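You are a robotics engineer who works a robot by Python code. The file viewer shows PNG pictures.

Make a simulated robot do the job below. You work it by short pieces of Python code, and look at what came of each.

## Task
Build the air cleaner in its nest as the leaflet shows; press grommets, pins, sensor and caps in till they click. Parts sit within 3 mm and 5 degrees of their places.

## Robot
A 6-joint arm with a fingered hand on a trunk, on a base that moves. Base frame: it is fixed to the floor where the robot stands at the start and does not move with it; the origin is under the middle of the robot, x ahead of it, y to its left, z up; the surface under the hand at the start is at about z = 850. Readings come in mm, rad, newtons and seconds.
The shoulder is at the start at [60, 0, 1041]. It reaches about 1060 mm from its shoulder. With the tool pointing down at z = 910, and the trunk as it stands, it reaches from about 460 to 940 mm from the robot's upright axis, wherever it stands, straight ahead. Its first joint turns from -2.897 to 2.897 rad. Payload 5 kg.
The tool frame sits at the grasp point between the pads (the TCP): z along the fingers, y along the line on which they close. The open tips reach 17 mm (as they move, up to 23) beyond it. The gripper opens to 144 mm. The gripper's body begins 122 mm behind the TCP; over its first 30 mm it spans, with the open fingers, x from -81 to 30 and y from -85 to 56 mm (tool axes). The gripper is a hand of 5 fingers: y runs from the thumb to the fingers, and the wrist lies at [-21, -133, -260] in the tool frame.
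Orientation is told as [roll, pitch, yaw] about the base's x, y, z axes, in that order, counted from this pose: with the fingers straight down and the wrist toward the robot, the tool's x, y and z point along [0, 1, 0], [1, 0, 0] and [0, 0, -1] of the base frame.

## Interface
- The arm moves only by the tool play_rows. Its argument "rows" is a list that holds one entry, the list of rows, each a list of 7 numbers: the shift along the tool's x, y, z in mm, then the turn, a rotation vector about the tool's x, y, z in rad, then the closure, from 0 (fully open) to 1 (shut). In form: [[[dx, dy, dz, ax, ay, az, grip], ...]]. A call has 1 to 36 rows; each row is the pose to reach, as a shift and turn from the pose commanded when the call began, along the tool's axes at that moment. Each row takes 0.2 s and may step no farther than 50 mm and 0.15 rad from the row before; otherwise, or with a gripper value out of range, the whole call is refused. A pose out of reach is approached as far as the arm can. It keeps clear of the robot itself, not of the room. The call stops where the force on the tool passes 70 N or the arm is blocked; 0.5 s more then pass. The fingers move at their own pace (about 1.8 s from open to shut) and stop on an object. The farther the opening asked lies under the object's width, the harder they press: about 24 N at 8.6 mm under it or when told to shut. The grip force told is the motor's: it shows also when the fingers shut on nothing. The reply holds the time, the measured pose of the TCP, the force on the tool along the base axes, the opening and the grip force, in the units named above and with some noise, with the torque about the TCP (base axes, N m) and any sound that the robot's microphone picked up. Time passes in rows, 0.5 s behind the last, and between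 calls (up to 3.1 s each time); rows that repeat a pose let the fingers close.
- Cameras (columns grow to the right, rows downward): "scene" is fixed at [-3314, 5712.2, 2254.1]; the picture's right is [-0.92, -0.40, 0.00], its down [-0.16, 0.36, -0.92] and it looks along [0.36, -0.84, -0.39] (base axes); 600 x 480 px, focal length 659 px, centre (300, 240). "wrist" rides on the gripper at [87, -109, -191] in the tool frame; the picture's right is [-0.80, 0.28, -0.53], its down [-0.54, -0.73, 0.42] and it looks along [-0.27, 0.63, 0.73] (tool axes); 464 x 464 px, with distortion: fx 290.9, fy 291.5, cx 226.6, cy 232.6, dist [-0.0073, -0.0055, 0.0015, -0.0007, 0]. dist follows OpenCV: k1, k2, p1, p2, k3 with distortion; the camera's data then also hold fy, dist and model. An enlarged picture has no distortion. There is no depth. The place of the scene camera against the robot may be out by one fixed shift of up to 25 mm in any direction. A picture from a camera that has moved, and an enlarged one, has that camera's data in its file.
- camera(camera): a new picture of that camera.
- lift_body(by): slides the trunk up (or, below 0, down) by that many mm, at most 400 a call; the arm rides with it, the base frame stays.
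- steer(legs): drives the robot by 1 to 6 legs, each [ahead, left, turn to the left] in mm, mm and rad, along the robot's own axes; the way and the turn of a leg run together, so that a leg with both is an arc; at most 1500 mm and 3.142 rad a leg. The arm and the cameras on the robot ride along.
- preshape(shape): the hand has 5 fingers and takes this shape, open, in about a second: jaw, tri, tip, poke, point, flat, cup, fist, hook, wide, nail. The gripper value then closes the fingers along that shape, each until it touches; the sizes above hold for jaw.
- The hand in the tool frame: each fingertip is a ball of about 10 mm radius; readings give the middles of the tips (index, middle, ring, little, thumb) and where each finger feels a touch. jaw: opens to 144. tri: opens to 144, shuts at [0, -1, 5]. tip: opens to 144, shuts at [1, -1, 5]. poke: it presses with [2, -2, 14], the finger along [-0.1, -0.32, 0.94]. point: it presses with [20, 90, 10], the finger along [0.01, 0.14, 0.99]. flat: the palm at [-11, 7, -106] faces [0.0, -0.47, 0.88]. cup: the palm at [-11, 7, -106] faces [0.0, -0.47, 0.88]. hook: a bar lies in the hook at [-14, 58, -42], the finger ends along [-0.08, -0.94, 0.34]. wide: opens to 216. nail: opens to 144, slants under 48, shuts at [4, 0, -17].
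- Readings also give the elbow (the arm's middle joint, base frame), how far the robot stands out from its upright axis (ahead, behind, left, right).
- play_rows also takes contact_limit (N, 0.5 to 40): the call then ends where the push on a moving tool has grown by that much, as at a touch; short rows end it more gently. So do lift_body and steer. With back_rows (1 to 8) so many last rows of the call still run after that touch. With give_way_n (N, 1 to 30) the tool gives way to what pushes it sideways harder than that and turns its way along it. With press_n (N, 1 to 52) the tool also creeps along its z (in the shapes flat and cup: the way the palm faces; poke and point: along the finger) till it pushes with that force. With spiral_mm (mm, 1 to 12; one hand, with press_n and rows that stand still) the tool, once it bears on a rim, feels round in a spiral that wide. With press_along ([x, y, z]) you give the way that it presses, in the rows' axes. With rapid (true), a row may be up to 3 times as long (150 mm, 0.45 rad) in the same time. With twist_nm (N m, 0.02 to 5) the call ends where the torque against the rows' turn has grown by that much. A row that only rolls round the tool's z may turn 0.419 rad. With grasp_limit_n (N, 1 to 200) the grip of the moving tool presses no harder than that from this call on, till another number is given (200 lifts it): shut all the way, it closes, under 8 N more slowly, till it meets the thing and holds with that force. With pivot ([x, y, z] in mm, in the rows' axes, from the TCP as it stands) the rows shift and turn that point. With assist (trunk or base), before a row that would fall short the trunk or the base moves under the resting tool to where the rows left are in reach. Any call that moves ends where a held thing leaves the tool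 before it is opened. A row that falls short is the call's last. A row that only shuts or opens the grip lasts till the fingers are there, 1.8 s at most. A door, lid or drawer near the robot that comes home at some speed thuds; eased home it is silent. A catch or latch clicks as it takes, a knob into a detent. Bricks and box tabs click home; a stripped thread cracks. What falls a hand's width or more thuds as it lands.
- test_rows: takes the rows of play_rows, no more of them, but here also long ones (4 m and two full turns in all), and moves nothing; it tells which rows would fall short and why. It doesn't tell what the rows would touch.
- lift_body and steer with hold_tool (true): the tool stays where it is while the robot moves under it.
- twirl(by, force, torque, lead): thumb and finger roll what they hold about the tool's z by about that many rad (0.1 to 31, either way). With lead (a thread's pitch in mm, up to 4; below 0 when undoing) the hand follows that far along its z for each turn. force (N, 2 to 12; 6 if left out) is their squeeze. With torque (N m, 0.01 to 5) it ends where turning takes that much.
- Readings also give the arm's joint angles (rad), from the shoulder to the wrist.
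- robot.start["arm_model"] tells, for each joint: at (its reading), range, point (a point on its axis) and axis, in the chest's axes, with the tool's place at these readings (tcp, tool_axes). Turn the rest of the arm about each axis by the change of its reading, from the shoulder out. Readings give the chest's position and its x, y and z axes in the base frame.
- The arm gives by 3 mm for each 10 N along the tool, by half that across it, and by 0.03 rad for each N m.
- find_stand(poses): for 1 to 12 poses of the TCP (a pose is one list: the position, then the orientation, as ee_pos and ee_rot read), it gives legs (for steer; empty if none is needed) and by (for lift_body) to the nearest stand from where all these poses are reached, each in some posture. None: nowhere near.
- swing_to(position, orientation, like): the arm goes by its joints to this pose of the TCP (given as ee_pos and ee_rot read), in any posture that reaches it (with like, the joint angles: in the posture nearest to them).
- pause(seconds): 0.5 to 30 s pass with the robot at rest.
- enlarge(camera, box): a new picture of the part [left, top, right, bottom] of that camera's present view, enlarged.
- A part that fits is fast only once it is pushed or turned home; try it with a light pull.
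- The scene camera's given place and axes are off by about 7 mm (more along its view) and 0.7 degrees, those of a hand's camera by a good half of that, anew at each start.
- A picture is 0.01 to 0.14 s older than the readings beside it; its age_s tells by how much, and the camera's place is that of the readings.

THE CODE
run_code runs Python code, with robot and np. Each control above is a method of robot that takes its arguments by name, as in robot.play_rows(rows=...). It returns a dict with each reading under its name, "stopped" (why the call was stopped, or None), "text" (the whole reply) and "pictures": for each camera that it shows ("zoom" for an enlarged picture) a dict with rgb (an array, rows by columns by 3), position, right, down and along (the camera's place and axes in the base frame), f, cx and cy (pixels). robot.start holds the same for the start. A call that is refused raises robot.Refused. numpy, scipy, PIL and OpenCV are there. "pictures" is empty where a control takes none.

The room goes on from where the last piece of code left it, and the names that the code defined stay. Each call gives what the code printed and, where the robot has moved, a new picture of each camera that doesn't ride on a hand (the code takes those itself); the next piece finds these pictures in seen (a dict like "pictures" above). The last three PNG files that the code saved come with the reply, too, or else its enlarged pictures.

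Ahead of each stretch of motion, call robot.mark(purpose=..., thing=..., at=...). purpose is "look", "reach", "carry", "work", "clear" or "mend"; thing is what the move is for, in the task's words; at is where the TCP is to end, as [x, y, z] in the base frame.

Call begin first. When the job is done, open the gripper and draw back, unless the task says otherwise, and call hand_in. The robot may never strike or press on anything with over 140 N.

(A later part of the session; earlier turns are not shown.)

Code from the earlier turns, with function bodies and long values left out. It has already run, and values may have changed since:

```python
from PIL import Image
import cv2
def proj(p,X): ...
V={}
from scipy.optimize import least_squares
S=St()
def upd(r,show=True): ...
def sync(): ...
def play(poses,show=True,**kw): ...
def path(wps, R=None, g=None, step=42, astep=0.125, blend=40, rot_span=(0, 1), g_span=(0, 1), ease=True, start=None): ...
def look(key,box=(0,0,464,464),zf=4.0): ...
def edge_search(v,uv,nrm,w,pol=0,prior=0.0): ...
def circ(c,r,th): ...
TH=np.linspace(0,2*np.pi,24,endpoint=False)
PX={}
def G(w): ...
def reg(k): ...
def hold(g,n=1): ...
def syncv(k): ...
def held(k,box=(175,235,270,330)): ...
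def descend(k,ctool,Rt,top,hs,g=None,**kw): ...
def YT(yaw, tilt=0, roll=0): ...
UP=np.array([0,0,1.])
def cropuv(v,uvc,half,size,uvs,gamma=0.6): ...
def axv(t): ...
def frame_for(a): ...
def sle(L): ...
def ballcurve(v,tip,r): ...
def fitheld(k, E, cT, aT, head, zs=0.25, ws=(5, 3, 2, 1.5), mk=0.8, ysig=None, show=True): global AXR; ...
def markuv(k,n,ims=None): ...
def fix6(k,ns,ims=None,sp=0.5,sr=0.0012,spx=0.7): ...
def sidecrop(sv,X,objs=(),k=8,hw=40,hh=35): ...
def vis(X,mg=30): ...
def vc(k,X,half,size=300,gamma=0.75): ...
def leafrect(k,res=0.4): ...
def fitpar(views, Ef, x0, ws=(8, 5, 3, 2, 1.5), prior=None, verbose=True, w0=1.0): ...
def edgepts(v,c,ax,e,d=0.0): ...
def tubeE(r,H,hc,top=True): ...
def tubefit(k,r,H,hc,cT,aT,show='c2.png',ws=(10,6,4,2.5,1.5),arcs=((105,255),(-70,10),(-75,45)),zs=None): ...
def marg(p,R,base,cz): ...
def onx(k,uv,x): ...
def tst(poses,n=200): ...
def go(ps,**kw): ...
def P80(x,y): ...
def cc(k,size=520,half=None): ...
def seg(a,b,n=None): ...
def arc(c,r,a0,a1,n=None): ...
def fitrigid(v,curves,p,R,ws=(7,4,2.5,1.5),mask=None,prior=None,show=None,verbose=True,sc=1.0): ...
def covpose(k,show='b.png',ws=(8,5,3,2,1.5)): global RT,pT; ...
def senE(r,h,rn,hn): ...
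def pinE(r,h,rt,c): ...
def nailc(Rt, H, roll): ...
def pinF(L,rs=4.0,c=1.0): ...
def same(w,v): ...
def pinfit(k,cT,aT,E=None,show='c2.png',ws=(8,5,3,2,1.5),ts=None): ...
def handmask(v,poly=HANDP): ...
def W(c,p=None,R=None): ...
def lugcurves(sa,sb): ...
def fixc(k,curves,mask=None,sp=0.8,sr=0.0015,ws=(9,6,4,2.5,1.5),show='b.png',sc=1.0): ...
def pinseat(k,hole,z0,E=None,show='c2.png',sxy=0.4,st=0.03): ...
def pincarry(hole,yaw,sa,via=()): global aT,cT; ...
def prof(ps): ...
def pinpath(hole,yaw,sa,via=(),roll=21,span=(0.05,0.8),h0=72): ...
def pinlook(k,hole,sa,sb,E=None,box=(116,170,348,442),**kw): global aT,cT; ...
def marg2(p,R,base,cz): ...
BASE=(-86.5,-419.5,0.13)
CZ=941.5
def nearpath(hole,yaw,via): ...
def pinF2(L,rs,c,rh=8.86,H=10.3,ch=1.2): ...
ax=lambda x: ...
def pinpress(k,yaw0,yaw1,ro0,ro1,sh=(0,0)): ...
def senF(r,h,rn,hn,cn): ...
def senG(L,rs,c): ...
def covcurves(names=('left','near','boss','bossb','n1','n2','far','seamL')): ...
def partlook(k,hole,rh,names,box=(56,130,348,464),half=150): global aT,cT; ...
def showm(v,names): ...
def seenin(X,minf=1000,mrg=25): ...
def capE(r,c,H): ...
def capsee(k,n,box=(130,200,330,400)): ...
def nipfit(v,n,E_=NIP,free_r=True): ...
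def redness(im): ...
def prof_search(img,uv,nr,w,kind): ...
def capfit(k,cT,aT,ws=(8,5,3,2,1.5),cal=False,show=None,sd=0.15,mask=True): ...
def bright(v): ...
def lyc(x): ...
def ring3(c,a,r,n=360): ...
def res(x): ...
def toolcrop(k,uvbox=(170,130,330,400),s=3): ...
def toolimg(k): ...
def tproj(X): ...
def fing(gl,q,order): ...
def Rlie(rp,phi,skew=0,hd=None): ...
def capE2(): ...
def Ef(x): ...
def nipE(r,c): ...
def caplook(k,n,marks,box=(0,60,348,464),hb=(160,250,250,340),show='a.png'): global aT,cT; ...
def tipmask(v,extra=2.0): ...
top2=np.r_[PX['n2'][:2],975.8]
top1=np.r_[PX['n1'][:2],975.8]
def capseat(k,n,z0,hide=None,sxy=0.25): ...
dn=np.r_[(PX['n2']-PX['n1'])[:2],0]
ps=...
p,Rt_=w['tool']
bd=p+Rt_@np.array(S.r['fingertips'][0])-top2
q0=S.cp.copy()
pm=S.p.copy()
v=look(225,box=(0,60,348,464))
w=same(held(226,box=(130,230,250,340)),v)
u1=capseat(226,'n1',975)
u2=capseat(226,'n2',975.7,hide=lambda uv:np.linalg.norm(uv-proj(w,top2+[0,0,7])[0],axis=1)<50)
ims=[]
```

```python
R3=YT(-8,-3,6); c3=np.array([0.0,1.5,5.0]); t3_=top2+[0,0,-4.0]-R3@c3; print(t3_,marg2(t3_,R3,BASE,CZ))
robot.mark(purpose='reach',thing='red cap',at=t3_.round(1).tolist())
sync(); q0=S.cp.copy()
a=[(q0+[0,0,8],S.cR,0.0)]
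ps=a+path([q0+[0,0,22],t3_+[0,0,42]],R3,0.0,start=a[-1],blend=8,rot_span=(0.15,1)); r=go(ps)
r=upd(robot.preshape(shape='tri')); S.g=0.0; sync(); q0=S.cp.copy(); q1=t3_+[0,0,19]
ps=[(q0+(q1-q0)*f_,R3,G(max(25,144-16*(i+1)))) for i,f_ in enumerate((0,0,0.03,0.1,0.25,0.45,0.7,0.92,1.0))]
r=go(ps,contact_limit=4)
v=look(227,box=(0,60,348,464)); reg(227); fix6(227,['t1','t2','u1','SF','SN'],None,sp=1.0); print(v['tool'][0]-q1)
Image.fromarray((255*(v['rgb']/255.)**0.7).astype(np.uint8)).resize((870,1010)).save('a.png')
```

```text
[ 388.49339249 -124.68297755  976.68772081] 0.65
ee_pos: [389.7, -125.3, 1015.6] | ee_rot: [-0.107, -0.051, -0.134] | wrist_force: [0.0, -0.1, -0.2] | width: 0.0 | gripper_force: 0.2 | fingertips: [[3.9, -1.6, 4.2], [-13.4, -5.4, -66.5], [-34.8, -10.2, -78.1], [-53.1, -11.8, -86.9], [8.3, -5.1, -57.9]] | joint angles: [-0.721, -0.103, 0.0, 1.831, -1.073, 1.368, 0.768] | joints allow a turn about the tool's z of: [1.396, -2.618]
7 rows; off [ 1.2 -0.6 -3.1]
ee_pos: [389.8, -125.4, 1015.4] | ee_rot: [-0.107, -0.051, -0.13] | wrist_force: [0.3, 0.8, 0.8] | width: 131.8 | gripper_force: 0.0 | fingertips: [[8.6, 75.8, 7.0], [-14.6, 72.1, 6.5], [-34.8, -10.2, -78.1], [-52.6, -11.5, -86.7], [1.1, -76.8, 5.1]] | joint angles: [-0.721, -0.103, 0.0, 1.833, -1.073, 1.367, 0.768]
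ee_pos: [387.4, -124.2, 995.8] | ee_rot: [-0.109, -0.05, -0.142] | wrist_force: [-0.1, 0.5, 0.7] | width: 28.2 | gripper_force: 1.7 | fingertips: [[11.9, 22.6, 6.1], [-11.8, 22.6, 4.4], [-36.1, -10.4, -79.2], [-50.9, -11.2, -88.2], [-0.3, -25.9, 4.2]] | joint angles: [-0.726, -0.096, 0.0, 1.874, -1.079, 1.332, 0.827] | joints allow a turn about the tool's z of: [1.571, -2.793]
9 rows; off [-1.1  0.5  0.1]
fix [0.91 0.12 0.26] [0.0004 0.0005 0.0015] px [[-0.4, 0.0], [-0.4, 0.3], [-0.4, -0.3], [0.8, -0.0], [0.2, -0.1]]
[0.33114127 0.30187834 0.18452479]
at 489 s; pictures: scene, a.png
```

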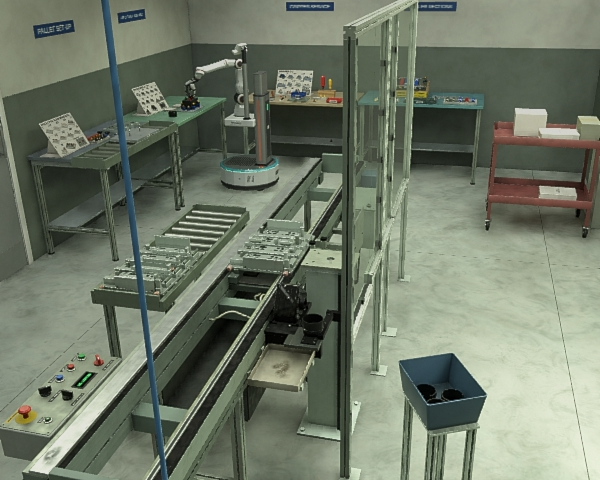

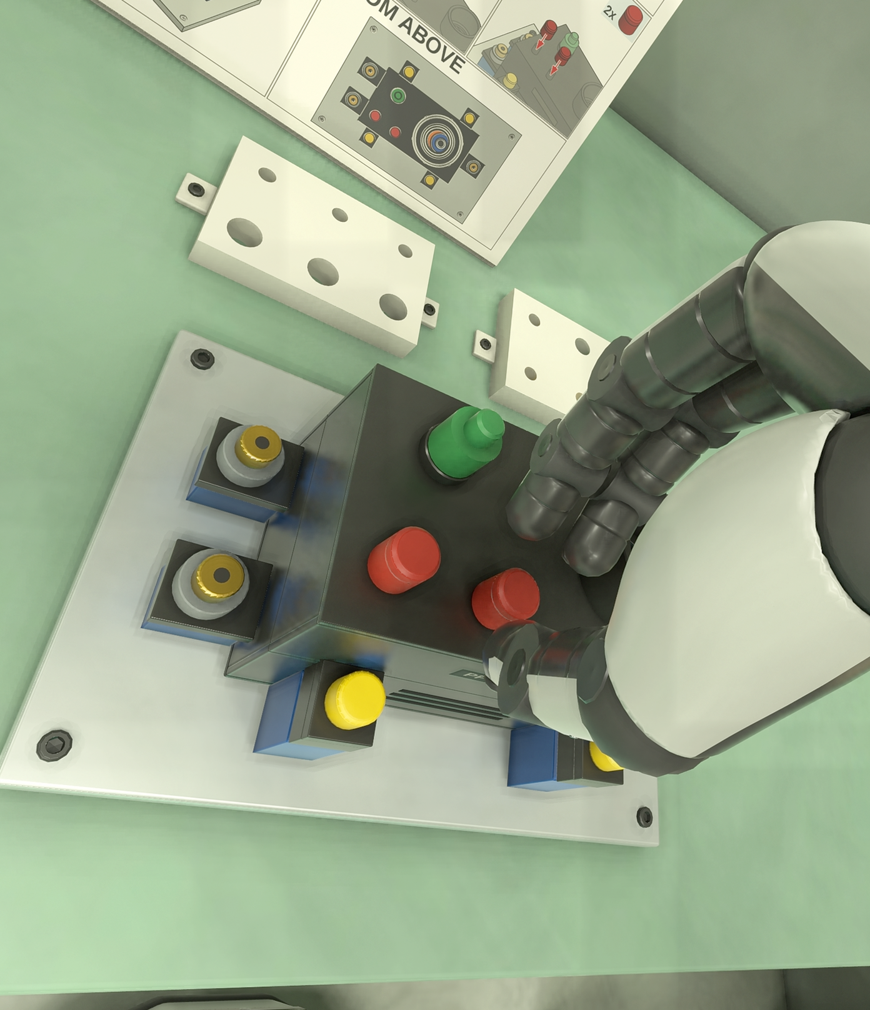

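```python
syncv(227); r=play([(t3_+[0,0,h],R3,G(25)) for h in (14,9,4.5,1.5,0.3)],contact_limit=3)
assert not r['stopped']
robot.mark(purpose='work',thing='red cap',at=(t3_+[0,0,1.5]).round(1).tolist())
r=play(hold(1.0,2),grasp_limit_n=6); q0=S.cp.copy(); pm=S.p.copy(); f0=np.array(r['mean_force'] if 'mean_force' in r else r['wrist_force'])
r=play([(q0+[0,0,h],S.cR,1.0) for h in (0.7,1.4,2.1,2.8,2.8,2.8)],contact_limit=4); print(S.p-pm)
v=look(228,box=(0,60,348,464)); reg(228); fix6(228,['t1','t2','u1','SF','SN'],None,sp=1.0); w=same(held(229,box=(130,230,250,340)),v)
u1=capseat(229,'n1',975); u2=capseat(229,'n2',975.7,hide=tipmask(w,1))
Image.fromarray(cropuv(w,np.array([232,212.]),232,900,np.vstack([u1,u2]),0.6)).save('a.png')
```

```text
ee_pos: [387.3, -123.4, 977.4] | ee_rot: [-0.103, -0.052, -0.135] | wrist_force: [-0.7, 0.4, -0.5] | width: 27.2 | gripper_force: 0.1 | fingertips: [[11.0, 23.5, 6.6], [-11.6, 22.7, 4.8], [-35.3, -10.0, -78.4], [-50.9, -11.2, -88.2], [0.9, -24.2, 3.8]] | joint angles: [-0.724, -0.093, 0.0, 1.916, -1.073, 1.278, 0.873] | joints allow a turn about the tool's z of: [1.571, -2.793]
ee_pos: [387.5, -123.5, 977.1] | ee_rot: [-0.103, -0.052, -0.135] | wrist_force: [1.4, 0.4, 0.4] | mean force: [0.76, -0.09, 0.19] | width: 10.3 | gripper_force: 3.8 | fingertips: [[13.3, 11.8, 5.6], [-12.2, 14.0, 6.1], [-34.8, -10.1, -84.3], [-50.6, -10.9, -93.3], [-0.6, -17.7, 3.9]] | touch: [[6.5, 6.5, 6.0], [-7.0, 7.6, 5.3], -, -, [0.7, -7.9, 5.0]] | joint angles: [-0.723, -0.093, 0.0, 1.916, -1.073, 1.278, 0.873] | joints allow a turn about the tool's z of: [1.571, -2.793]
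ee_pos: [388.7, -124.3, 980.4] | ee_rot: [-0.103, -0.052, -0.135] | wrist_force: [1.0, -0.2, -2.1] | mean force: [1.05, 0.66, -3.26] | width: 9.9 | gripper_force: 5.9 | fingertips: [[12.0, 12.0, 6.1], [-13.1, 13.4, 5.6], [-36.5, -5.9, -93.7], [-53.3, -8.0, -100.3], [-0.6, -17.7, 3.9]] | touch: [[6.1, 7.0, 6.0], [-6.6, 8.1, 5.4], -, -, [-1.7, -8.0, 4.6]] | joint angles: [-0.723, -0.094, 0.0, 1.915, -1.073, 1.281, 0.869] | joints allow a turn about the tool's z of: [1.571, -2.793]
[ 1.2 -0.8  3.3]
fix [ 0.95  0.01 -0.72] [0.0001 0.0013 0.0015] px [[-0.6, 0.2], [-0.4, 0.5], [-0.5, -0.2], [1.1, -0.1], [0.2, -0.2]]
n1 top z if centred 974.97 sideways [-0.05  0.19]
n2 top z if centred 976.31 sideways [0.26 0.16]
at 493 s; pictures: scene, a.png
```

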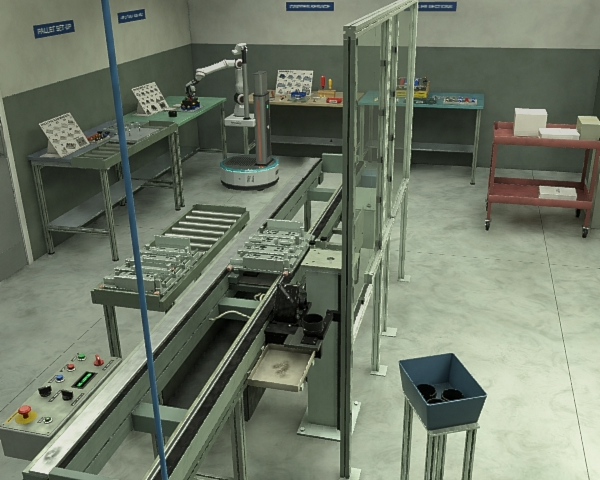

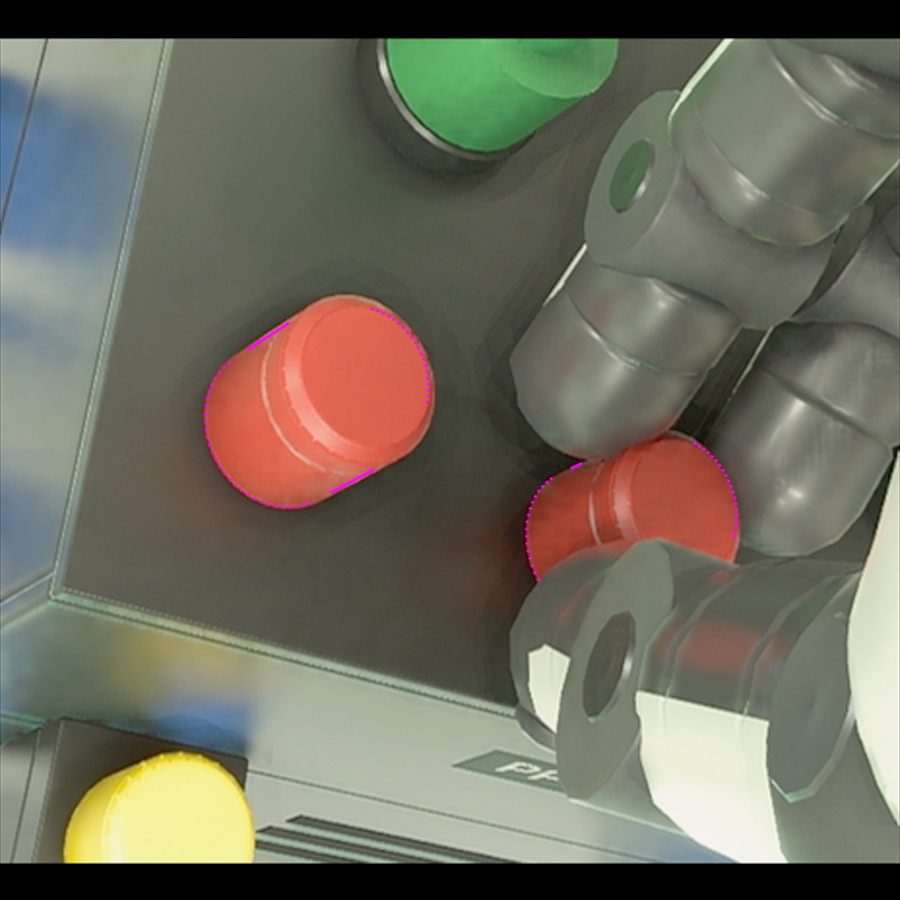

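```python
v=V[215]; Image.fromarray(v['rgb'][230:490,310:590]).resize((1120,1040),Image.BICUBIC).save('a.png')
ring0=np.array([410,214,880.]); o=seenin(ring0,mrg=10); o.sort(key=lambda x:-x[1]); print([(x[0],float(x[1]),x[2],x[3]) for x in o])
ks=[x[0] for x in o if sum(x[2])<330][:8]
ims=[cropuv(V[k],proj(V[k],ring0)[0],85*V[k]['f']/np.linalg.norm(ring0-V[k]['position']),400,np.zeros((0,2)),0.5) for k in ks]
for t,k in zip(ims,ks): cv2.putText(t,str(k),(5,20),0,0.7,(255,0,0),2)
while len(ims)<8: ims.append(ims[0]*0)
Image.fromarray(np.vstack([np.hstack(ims[:4]),np.hstack(ims[4:])])).save('b.png')
```

```text
[(35, 3.19, [20, 26, 16], 40), (154, 2.27, [33, 35, 26], 18), (150, 2.25, [13, 18, 11], 22), (159, 1.84, [35, 38, 31], 18), (163, 1.84, [30, 33, 26], 15), (157, 1.82, [29, 33, 25], 18)]
at 493 s; pictures: a.png, b.png
```

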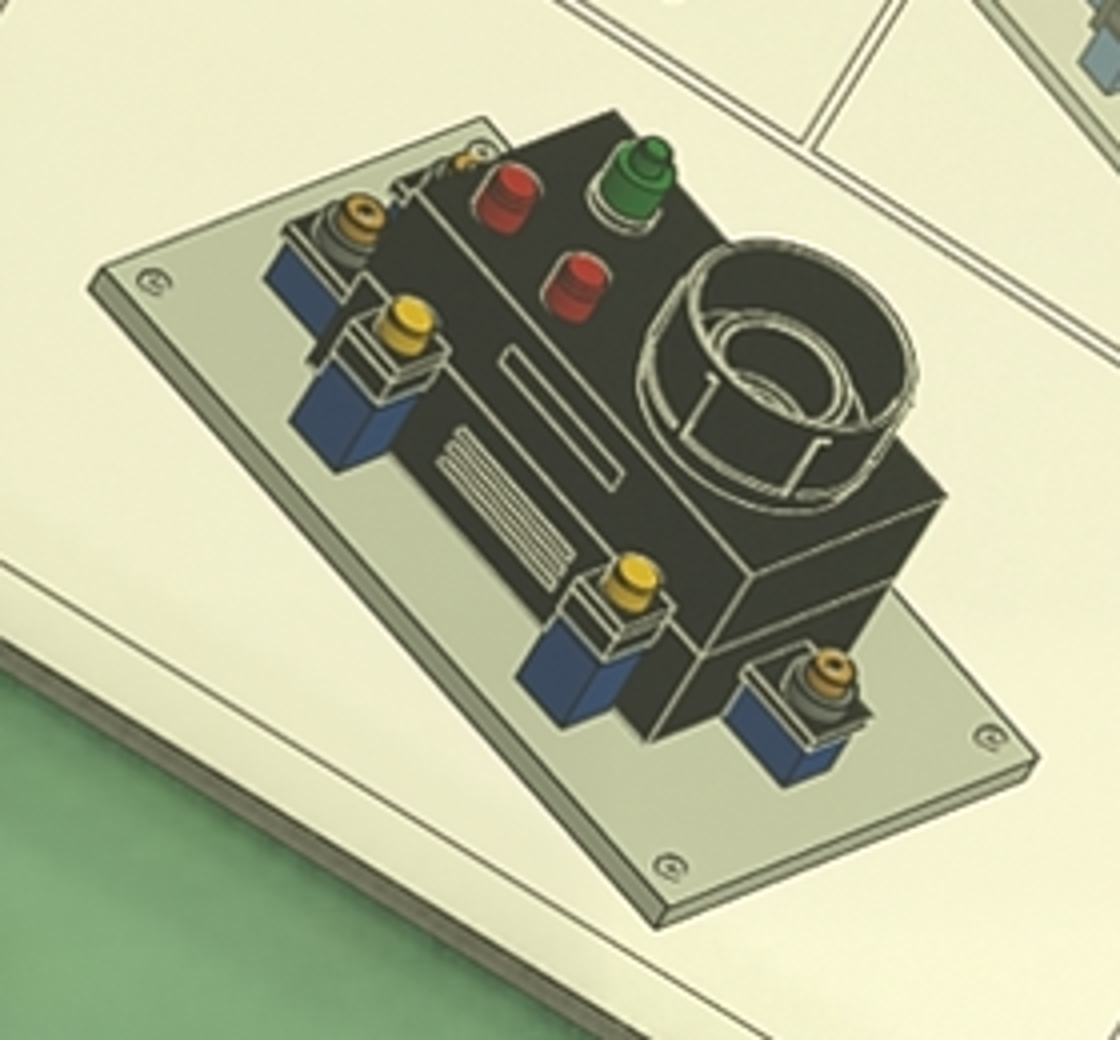

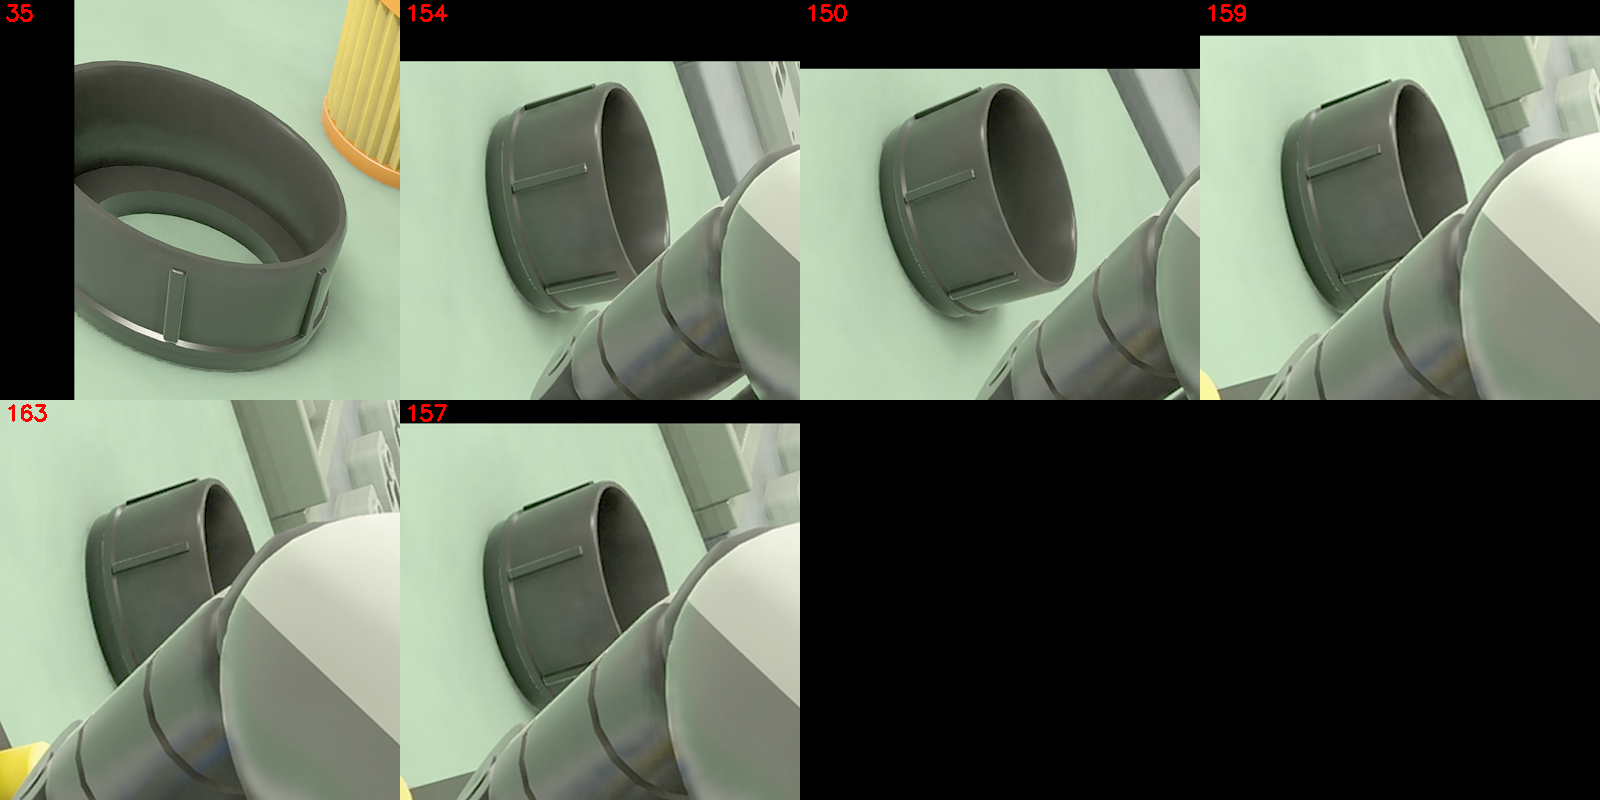

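```python
def bowlE(R,H,Rb): return [('C',R-0.3,H,120,240,40),('C',Rb,0.3,-75,75,40),('C',R-2.8,H,-70,70,30)]
def hm(v):
    m=handmask(v); return m
x0=np.array([410,214,43,45,44.])
def drawb(k,x,size=520):
    v=V[k]; c=np.r_[x[:2],850]; pts_=np.vstack([circ(c+[0,0,x[3]],x[2],TH),edgepts(v,c,UP*1.0,('C',x[4],0,-85,85,30))])
    return cropuv(v,proj(v,c+[0,0,22])[0],80*v['f']/np.linalg.norm(c-v['position']),size,proj(v,pts_),0.5)
Image.fromarray(np.hstack([drawb(k,x0) for k in (35,150,208)])).save('a.png')
```

```text
at 493 s; pictures: a.png
```

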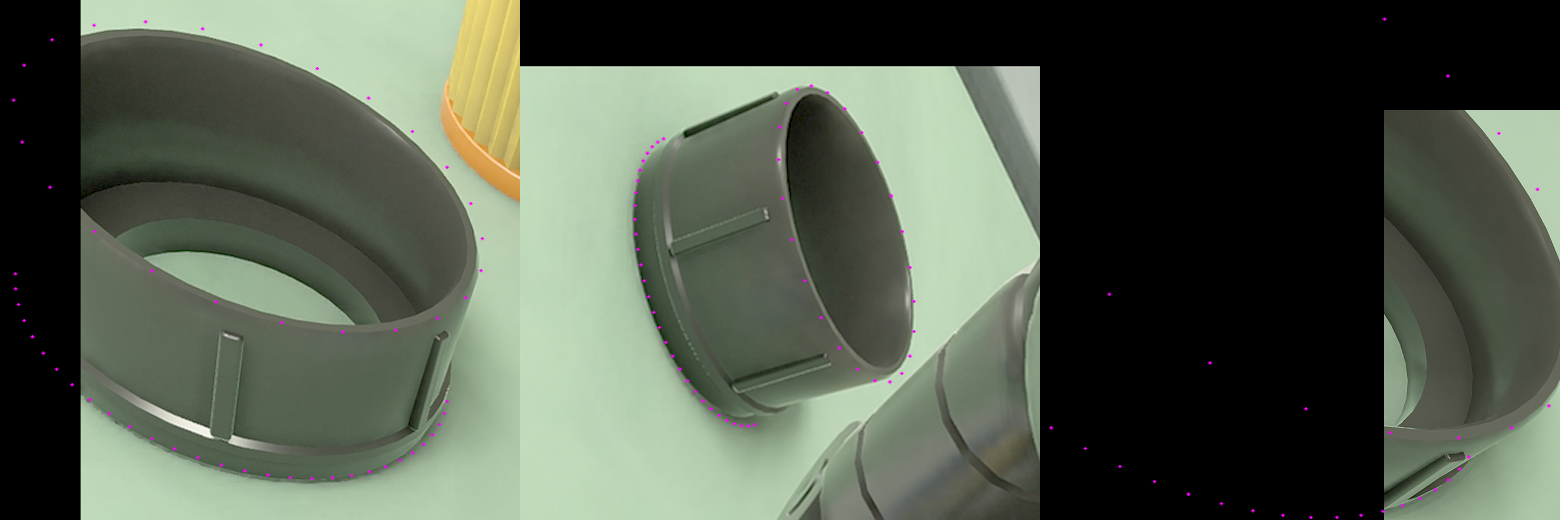

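```python
def fitviews(items,x0,ws=(14,9,6,4,2.5,1.5),prior=None):
    # items: (view, mask, edge function); per-view edge lists
    x=np.array(x0,float)
    def pts(v,Ef,x,d=0): return proj(v,np.vstack([edgepts(v,np.array(c,float),np.array(a,float),e,d) for c,a,E in Ef(x) for e in E]))
    for wd in ws:
        D=[]
        for v,m,Ef in items:
            uv=pts(v,Ef,x); tg=pts(v,Ef,x,0.01)-uv; nr=np.c_[-tg[:,1],tg[:,0]]; nr/=np.linalg.norm(nr,axis=1)[:,None]
            E_,M=edge_search(v,uv,nr,wd,0,0.5); ok=M>2.0
            if m is not None: ok&=~m(uv)
            D.append((E_,nr,ok))
        def f(y):
            out=[]
            for (v,m,Ef),(E_,nr,ok) in zip(items,D):
                e=((pts(v,Ef,y)-E_)*nr).sum(1)[ok]; out.append(e/np.sqrt(np.sqrt(1+(e/0.6)**2)))
            if prior: out.append(np.atleast_1d(prior(y)))
            return np.concatenate(out)
        s=least_squares(f,x); x=s.x
    fitviews.used=[pts(v,Ef,x)[d[2]] for (v,m,Ef),d in zip(items,D)]; print('par',x.round(2),'med',np.median(np.abs(s.fun)).round(2)); return x
# x: cx,cy,Rout,H,Rbase,Rin(wall),Rhole,floor height
def EA(x): return [([x[0],x[1],850],UP,[('C',x[2],x[3],110,250,50),('C',x[4],0.5,-70,70,40),('C',x[5],x[3],-70,70,30)])]
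def EB(x): return [([x[0],x[1],850],UP,[('C',x[2],x[3],95,265,50),('C',x[5],x[3],-70,70,30),('C',x[6],0.3,145,215,24),('C',x[6],x[7],130,230,24),('C',x[5],x[7],135,225,24)])]
def EC(x): return [(EB(x)[0][0],UP,EB(x)[0][2]+[('C',x[4],0.5,-70,70,40)])]
xb=fitviews([(V[150],None,EA),(V[154],handmask(V[154]),EA),(V[35],None,EC),(V[208],None,EB)],[410,214,41.5,45,43,39,27,7])
ims=[]
for k,u in zip((150,35,208),[fitviews.used[i] for i in (0,2,3)]):
    v=V[k]; c=np.r_[xb[:2],872]; uv=proj(v,c)[0] if k!=208 else np.array([260,380.]); ims.append(cropuv(v,uv,80*v['f']/np.linalg.norm(c-v['position']) if k!=208 else 380,600,u,0.5))
Image.fromarray(np.hstack(ims)).save('a.png')
```

```text
par [407.11 210.32  41.25  47.34  41.57  39.27  28.27  10.22] med 0.23
at 493 s; pictures: a.png
```

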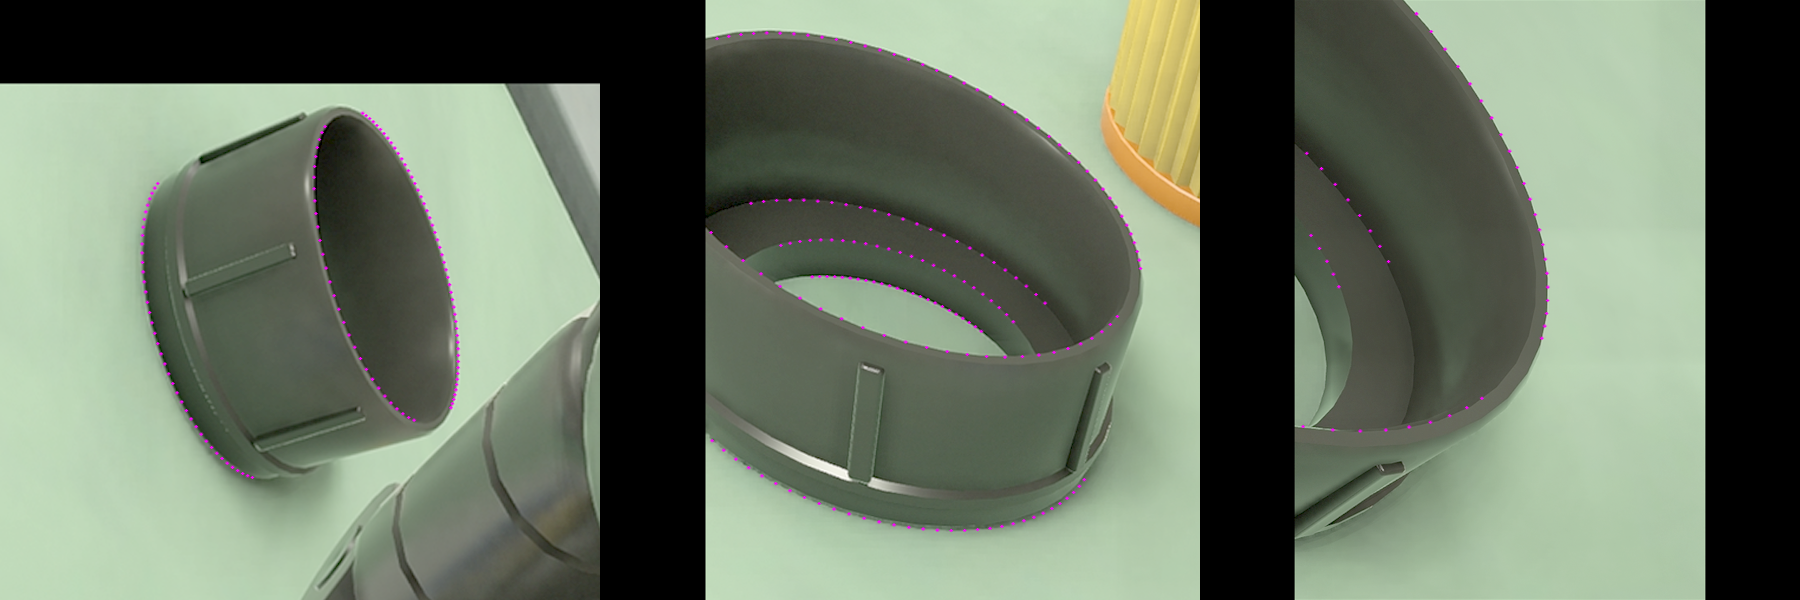

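```python
def ribaz(k,px,size=600):
    v=V[k]; c=np.r_[xb[:2],872]; half=80*v['f']/np.linalg.norm(c-v['position']); uv=proj(v,c)[0]+(np.array(px)-size/2)*half/(size/2)
    s=least_squares(lambda y:proj(v,np.r_[xb[0]+42.5*np.cos(y[0]),xb[1]+42.5*np.sin(y[0]),y[1]])[0]-uv,[np.arctan2(*(v['position'][:2]-xb[:2])[::-1]),890]); return np.degrees(s.x[0]).round(1)%360,s.x[1].round(1)
print([ribaz(35,p) for p in ((272,370),(503,370))],[ribaz(150,p) for p in ((293,250),(360,413),(305,116))])
# leaflet, rectified
A0=np.array([679,-130,849.]); A1=np.array([656,288,850.]); A2=np.array([826,-124,1112.]); eu=(A0-A1)/np.linalg.norm(A0-A1); ev=A2-A0; ev-=eu*(ev@eu); ev/=np.linalg.norm(ev)
def leaf(k,u0,u1,v0,v1,s):
    U,Vv=np.meshgrid(np.arange(u0,u1,1/s),np.arange(v1,v0,-1/s)); X=A1+U[...,None]*eu+Vv[...,None]*ev; uv=proj(V[k],X.reshape(-1,3)).reshape(*U.shape,2).astype(np.float32)-0.5
    return cv2.remap(V[k]['rgb'],uv[...,0],uv[...,1],cv2.INTER_CUBIC)
Image.fromarray(np.hstack([leaf(206,0,100,0,100,6),leaf(215,130,230,0,100,6),leaf(211,300,400,0,100,6)])).save('a.png')
```

```text
[(np.float64(229.5), np.float64(891.4)), (np.float64(290.2), np.float64(891.3))] [(np.float64(229.9), np.float64(891.6)), (np.float64(290.7), np.float64(891.0)), (np.float64(169.3), np.float64(892.0))]
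at 493 s; pictures: a.png
```

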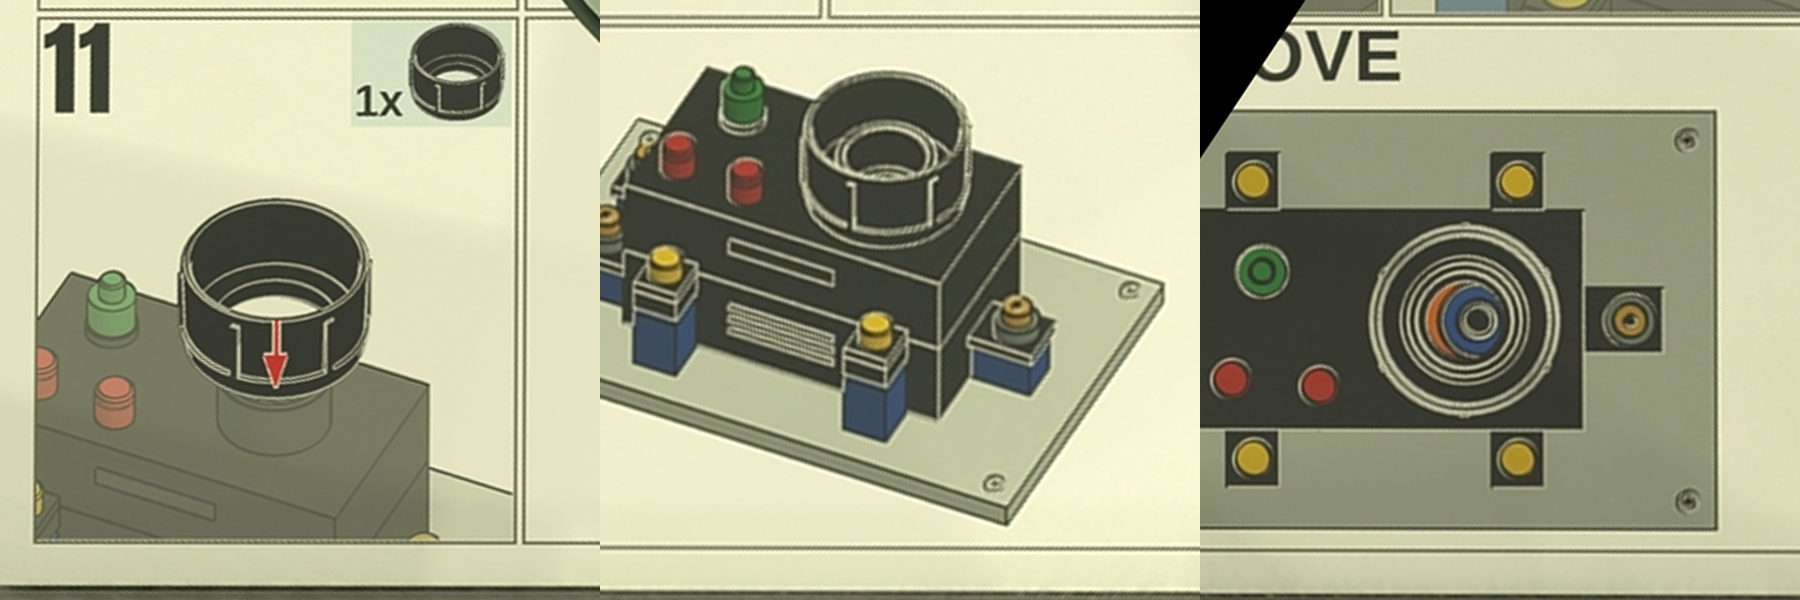

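```python
BW=np.r_[xb[:2],850+xb[3]]; RB=YT(20,-1,0); cW=np.array([0,0.4,-6.]); tB=BW-RB@cW
print(marg2(tB,RB,BASE,CZ),marg2(PX['cspig']+[0,0,14],YT(38,-1,0),BASE,CZ),marg2(PX['cspig']+[0,0,80],YT(38,-1,0),BASE,CZ))
robot.mark(purpose='clear',thing='red cap',at=(S.p+[0,0,35]).round(1).tolist())
r=play([(S.cp+[0,0,-1.8],S.cR,1.0),(S.cp+[0,0,-1.8],S.cR,G(30)),(S.cp+[0,0,-1.8],S.cR,G(30))]); assert S.r['width']>26
sync(); q0=S.cp.copy()
a=[(q0+[0,0,h],S.cR,G(30)) for h in (6,20)]
b=path([q0+[0,0,48],[398,60,1020],tB+[0,-10,85],tB+[0,0,36]],RB,G(106),start=a[-1],blend=40,rot_span=(0.1,0.8),g_span=(0.12,0.85),step=38)
ps=a+b; print(np.array([np.r_[p,(1-g)*144] for p,_,g in ps]).round(0))
robot.mark(purpose='reach',thing='bowl',at=tB.round(1).tolist())
r=go(ps)
v=look(230,box=(0,60,400,464)); reg(230)
x=fitviews([(v,handmask(v),lambda x:[([x[0],x[1],850],UP,[('C',xb[2],xb[3],0,360,90),('C',xb[5],xb[3],0,360,90),('C',xb[4],0.5,-70,70,40)])])],BW[:2]); u=fitviews.used[0]
im=(255*(v['rgb']/255.)**0.6).astype(np.uint8).copy()
for q in u-0.5: cv2.circle(im,(int(q[0]*16),int(q[1]*16)),30,(255,0,255),-1,cv2.LINE_AA,4)
Image.fromarray(im[500:1500,300:1300]).save('a.png')
```

```text
1.2 0.61 0.61
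ee_pos: [387.7, -122.9, 978.9] | ee_rot: [-0.103, -0.052, -0.135] | wrist_force: [0.7, 0.1, 0.2] | mean force: [0.0, 0.36, 0.29] | width: 28.0 | gripper_force: 0.0 | fingertips: [[13.2, 24.5, 6.4], [-13.0, 25.3, 5.3], [-36.0, -8.9, -79.4], [-50.6, -11.3, -88.4], [0.3, -26.2, 5.5]] | joint angles: [-0.726, -0.094, 0.0, 1.916, -1.073, 1.281, 0.873] | joints allow a turn about the tool's z of: [1.571, -2.793]
[[ 388. -123.  985.   30.]
 [ 388. -123.  999.   30.]
 [ 388. -123. 1017.   30.]
 [ 389.  -92. 1026.   31.]
 [ 391.  -57. 1024.   41.]
 [ 393.  -22. 1023.   50.]
 [ 395.   13. 1022.   59.]
 [ 397.   49. 1019.   68.]
 [ 399.   83. 1012.   78.]
 [ 402.  117. 1002.   87.]
 [ 404.  151.  992.   96.]
 [ 406.  184.  981.  105.]
 [ 407.  205.  953.  106.]
 [ 407.  209.  934.  106.]
 [ 407.  210.  927.  106.]]
ee_pos: [406.9, 208.5, 927.2] | ee_rot: [0.0, -0.018, 0.346] | wrist_force: [0.6, 0.7, -0.1] | width: 107.3 | gripper_force: 0.0 | fingertips: [[12.9, 63.0, 5.8], [-13.2, 62.6, 6.6], [-36.6, -9.4, -79.4], [-50.6, -11.3, -88.4], [0.3, -63.9, 5.2]] | joint angles: [-0.925, 0.565, 0.0, 1.182, -0.817, 1.086, 0.637] | joints allow a turn about the tool's z of: [0.698, -1.571]
15 rows; off [ 0.1 -1.7 -0.1]
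par [409.5  209.67] med 0.67
at 499 s; pictures: scene, a.png
```

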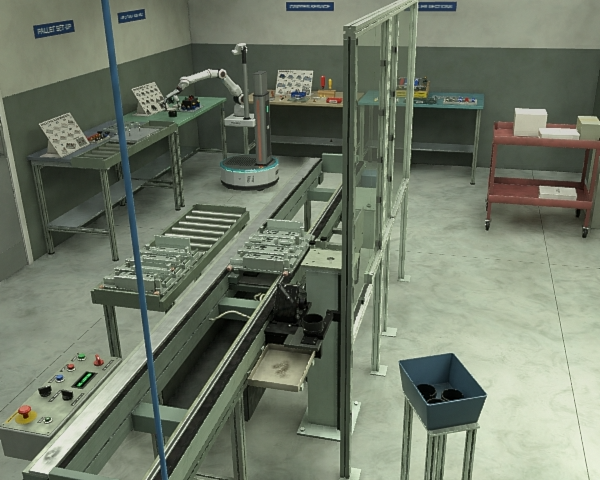

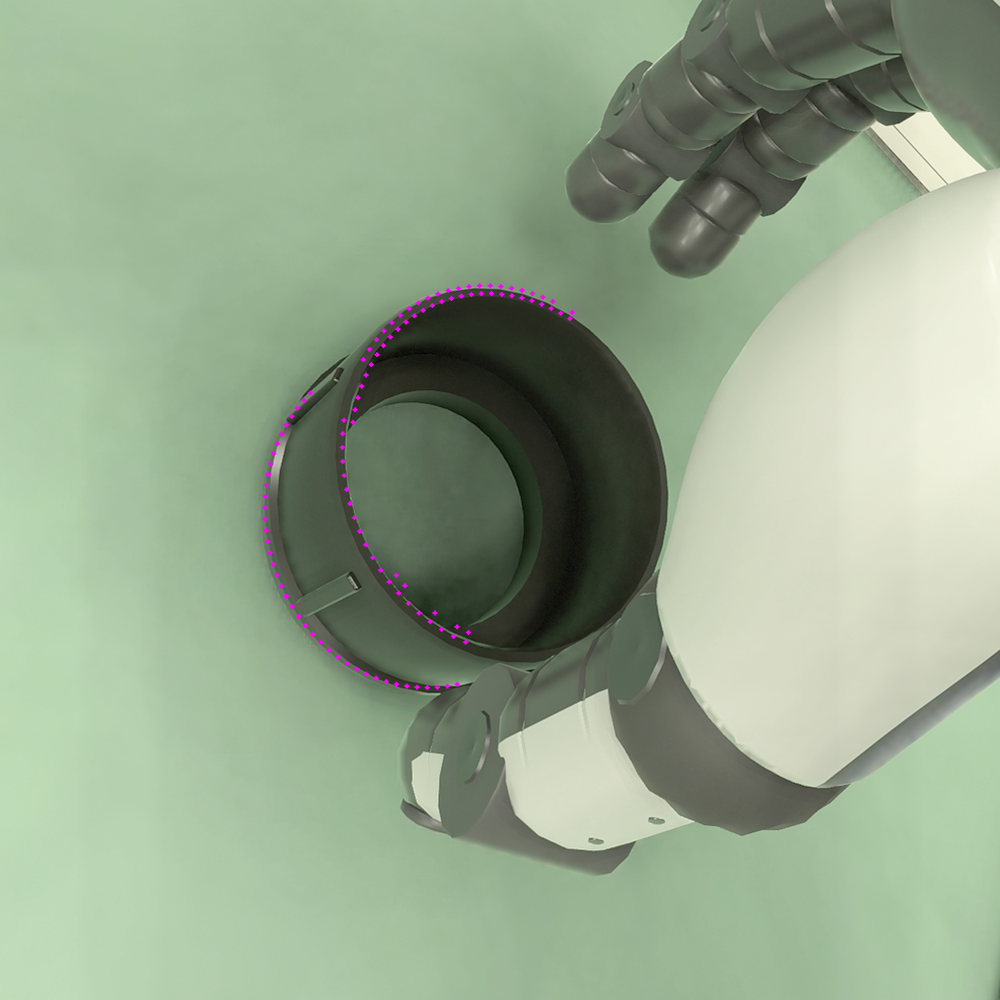

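```python
w=same(look(231,box=(130,240,260,370)) and (reg(231) or V[231]),V[230])
w['rgb']=(255*(w['rgb']/255.)**0.55).astype(np.uint8); w.pop('G',None)
def bpar(x): return [([x[0],x[1],850],UP,[('C',x[2],x[3],100,265,60),('C',x[5],x[3],-40,40,30),('C',x[4],x[8],-80,35,40),('C',x[6],0.0,100,260,40),('C',x[6],x[7],120,240,30)])]
x0=np.r_[407.5,210,41.25,47.3,43,39.3,28.3,10.2,6.]
pts_=np.vstack([edgepts(w,np.array(c,float),a*1.0,e) for c,a,E_ in bpar(x0) for e in E_])
Image.fromarray(cropuv(w,np.array([260,260.]),260,1040,proj(w,pts_),1.0)).save('a.png'); print(w['rgb'].shape)
```

```text
(520, 520, 3)
at 499 s; pictures: a.png
```

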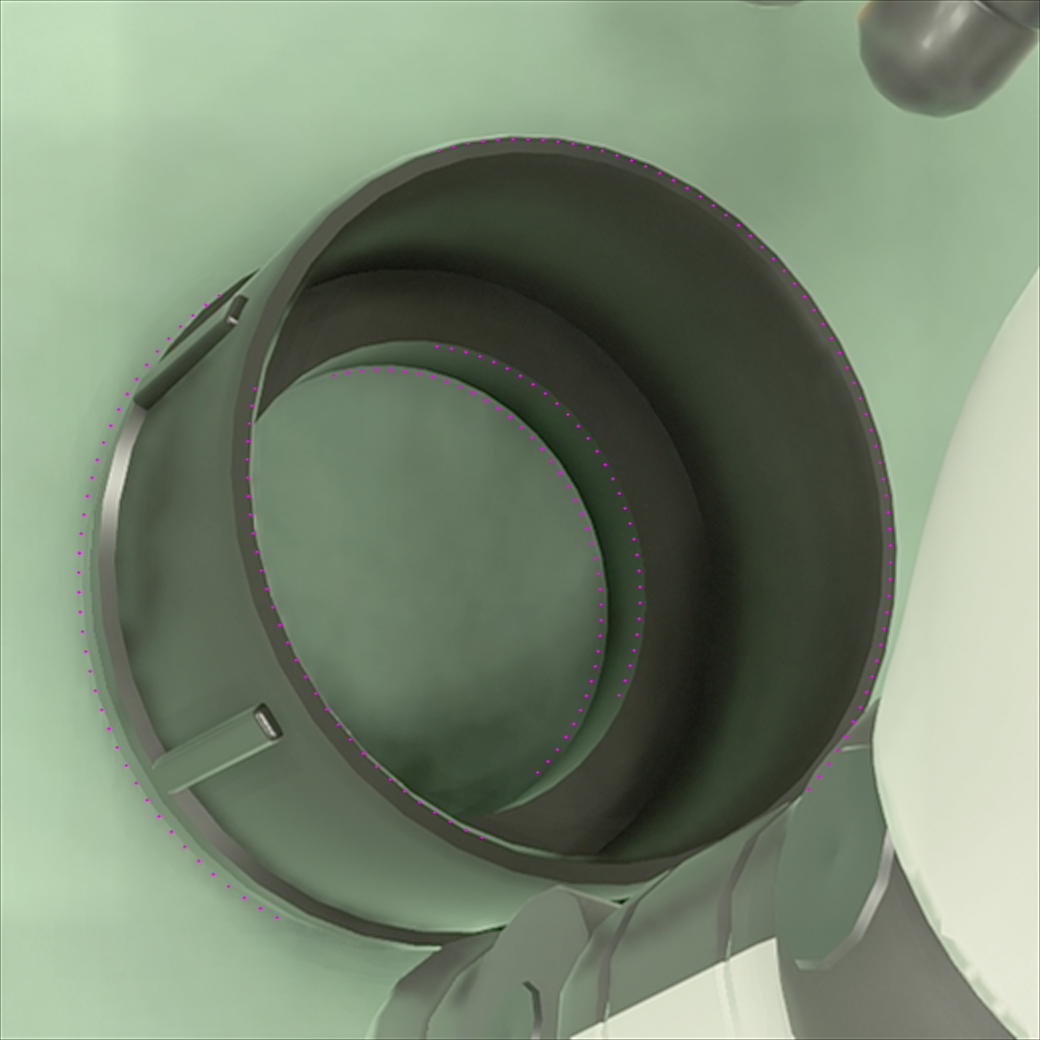

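```python
def bE(R,Ri,Rh,H,hf): return [('C',R,0,100,250,60),('C',R,0,-85,30,40),('C',Ri,0,-85,30,40),('C',Ri,0,190,265,24),('C',Rh,-H,110,260,40),('C',Rh,hf-H,110,260,40)]
x=fitviews([(w,None,lambda x:[([x[0],x[1],850+x[5]],UP,bE(*x[2:]))])],[408,210,41.3,39.2,28.3,47.3,10.2],ws=(5,3,2,1.5),prior=lambda y:[(y[5]-47.3)/0.1]); xg=x
Image.fromarray(cropuv(w,np.array([260,260.]),260,900,fitviews.used[0],1.0)).save('b.png')
BW=np.r_[x[:2],897.3]
r=descend(230,cW,RB,BW,(28,19,11,5,1.5,0),contact_limit=4)
assert not r['stopped']
r=play(hold(1.0,2),grasp_limit_n=11)
w=look(232,box=(120,190,290,370)); reg(232); w['rgb']=(255*(w['rgb']/255.)**0.55).astype(np.uint8); w.pop('G',None)
pts_=np.vstack([edgepts(w,BW,UP*1.0,e) for e in bE(*xg[2:])])
Image.fromarray(cropuv(w,np.array([340,360.]),360,1000,proj(w,pts_),1.0)).save('a.png')
```

```text
par [407.9  209.69  41.51  39.52  28.77  47.34   9.92] med 0.04
ee_pos: [408.6, 210.2, 890.5] | ee_rot: [0.002, -0.019, 0.353] | wrist_force: [0.5, 0.1, -0.6] | width: 107.3 | gripper_force: 0.0 | fingertips: [[12.9, 63.0, 5.8], [-13.2, 62.6, 6.6], [-36.6, -9.4, -79.4], [-50.6, -11.3, -88.4], [0.3, -63.9, 5.2]] | joint angles: [-0.922, 0.583, 0.0, 1.241, -0.817, 1.0, 0.702] | joints allow a turn about the tool's z of: [0.873, -1.745]
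from seat [ 0.98  0.61 -0.79]
ee_pos: [408.5, 210.2, 890.7] | ee_rot: [0.002, -0.019, 0.353] | wrist_force: [-0.9, 0.0, 0.1] | mean force: [0.23, 0.1, -0.01] | width: 77.5 | gripper_force: 10.5 | fingertips: [[12.2, 46.0, 6.3], [-13.5, 44.5, 6.0], [-35.4, -10.4, -80.0], [-52.0, -11.4, -89.9], [0.7, -53.9, 4.8]] | touch: [[10.1, 38.0, 5.4], [-10.3, 37.0, 5.9], -, -, [0.6, -45.0, 4.7]] | joint angles: [-0.922, 0.583, 0.0, 1.241, -0.817, 1.0, 0.702] | joints allow a turn about the tool's z of: [0.873, -1.745]
at 503 s; pictures: scene, b.png, a.png
```

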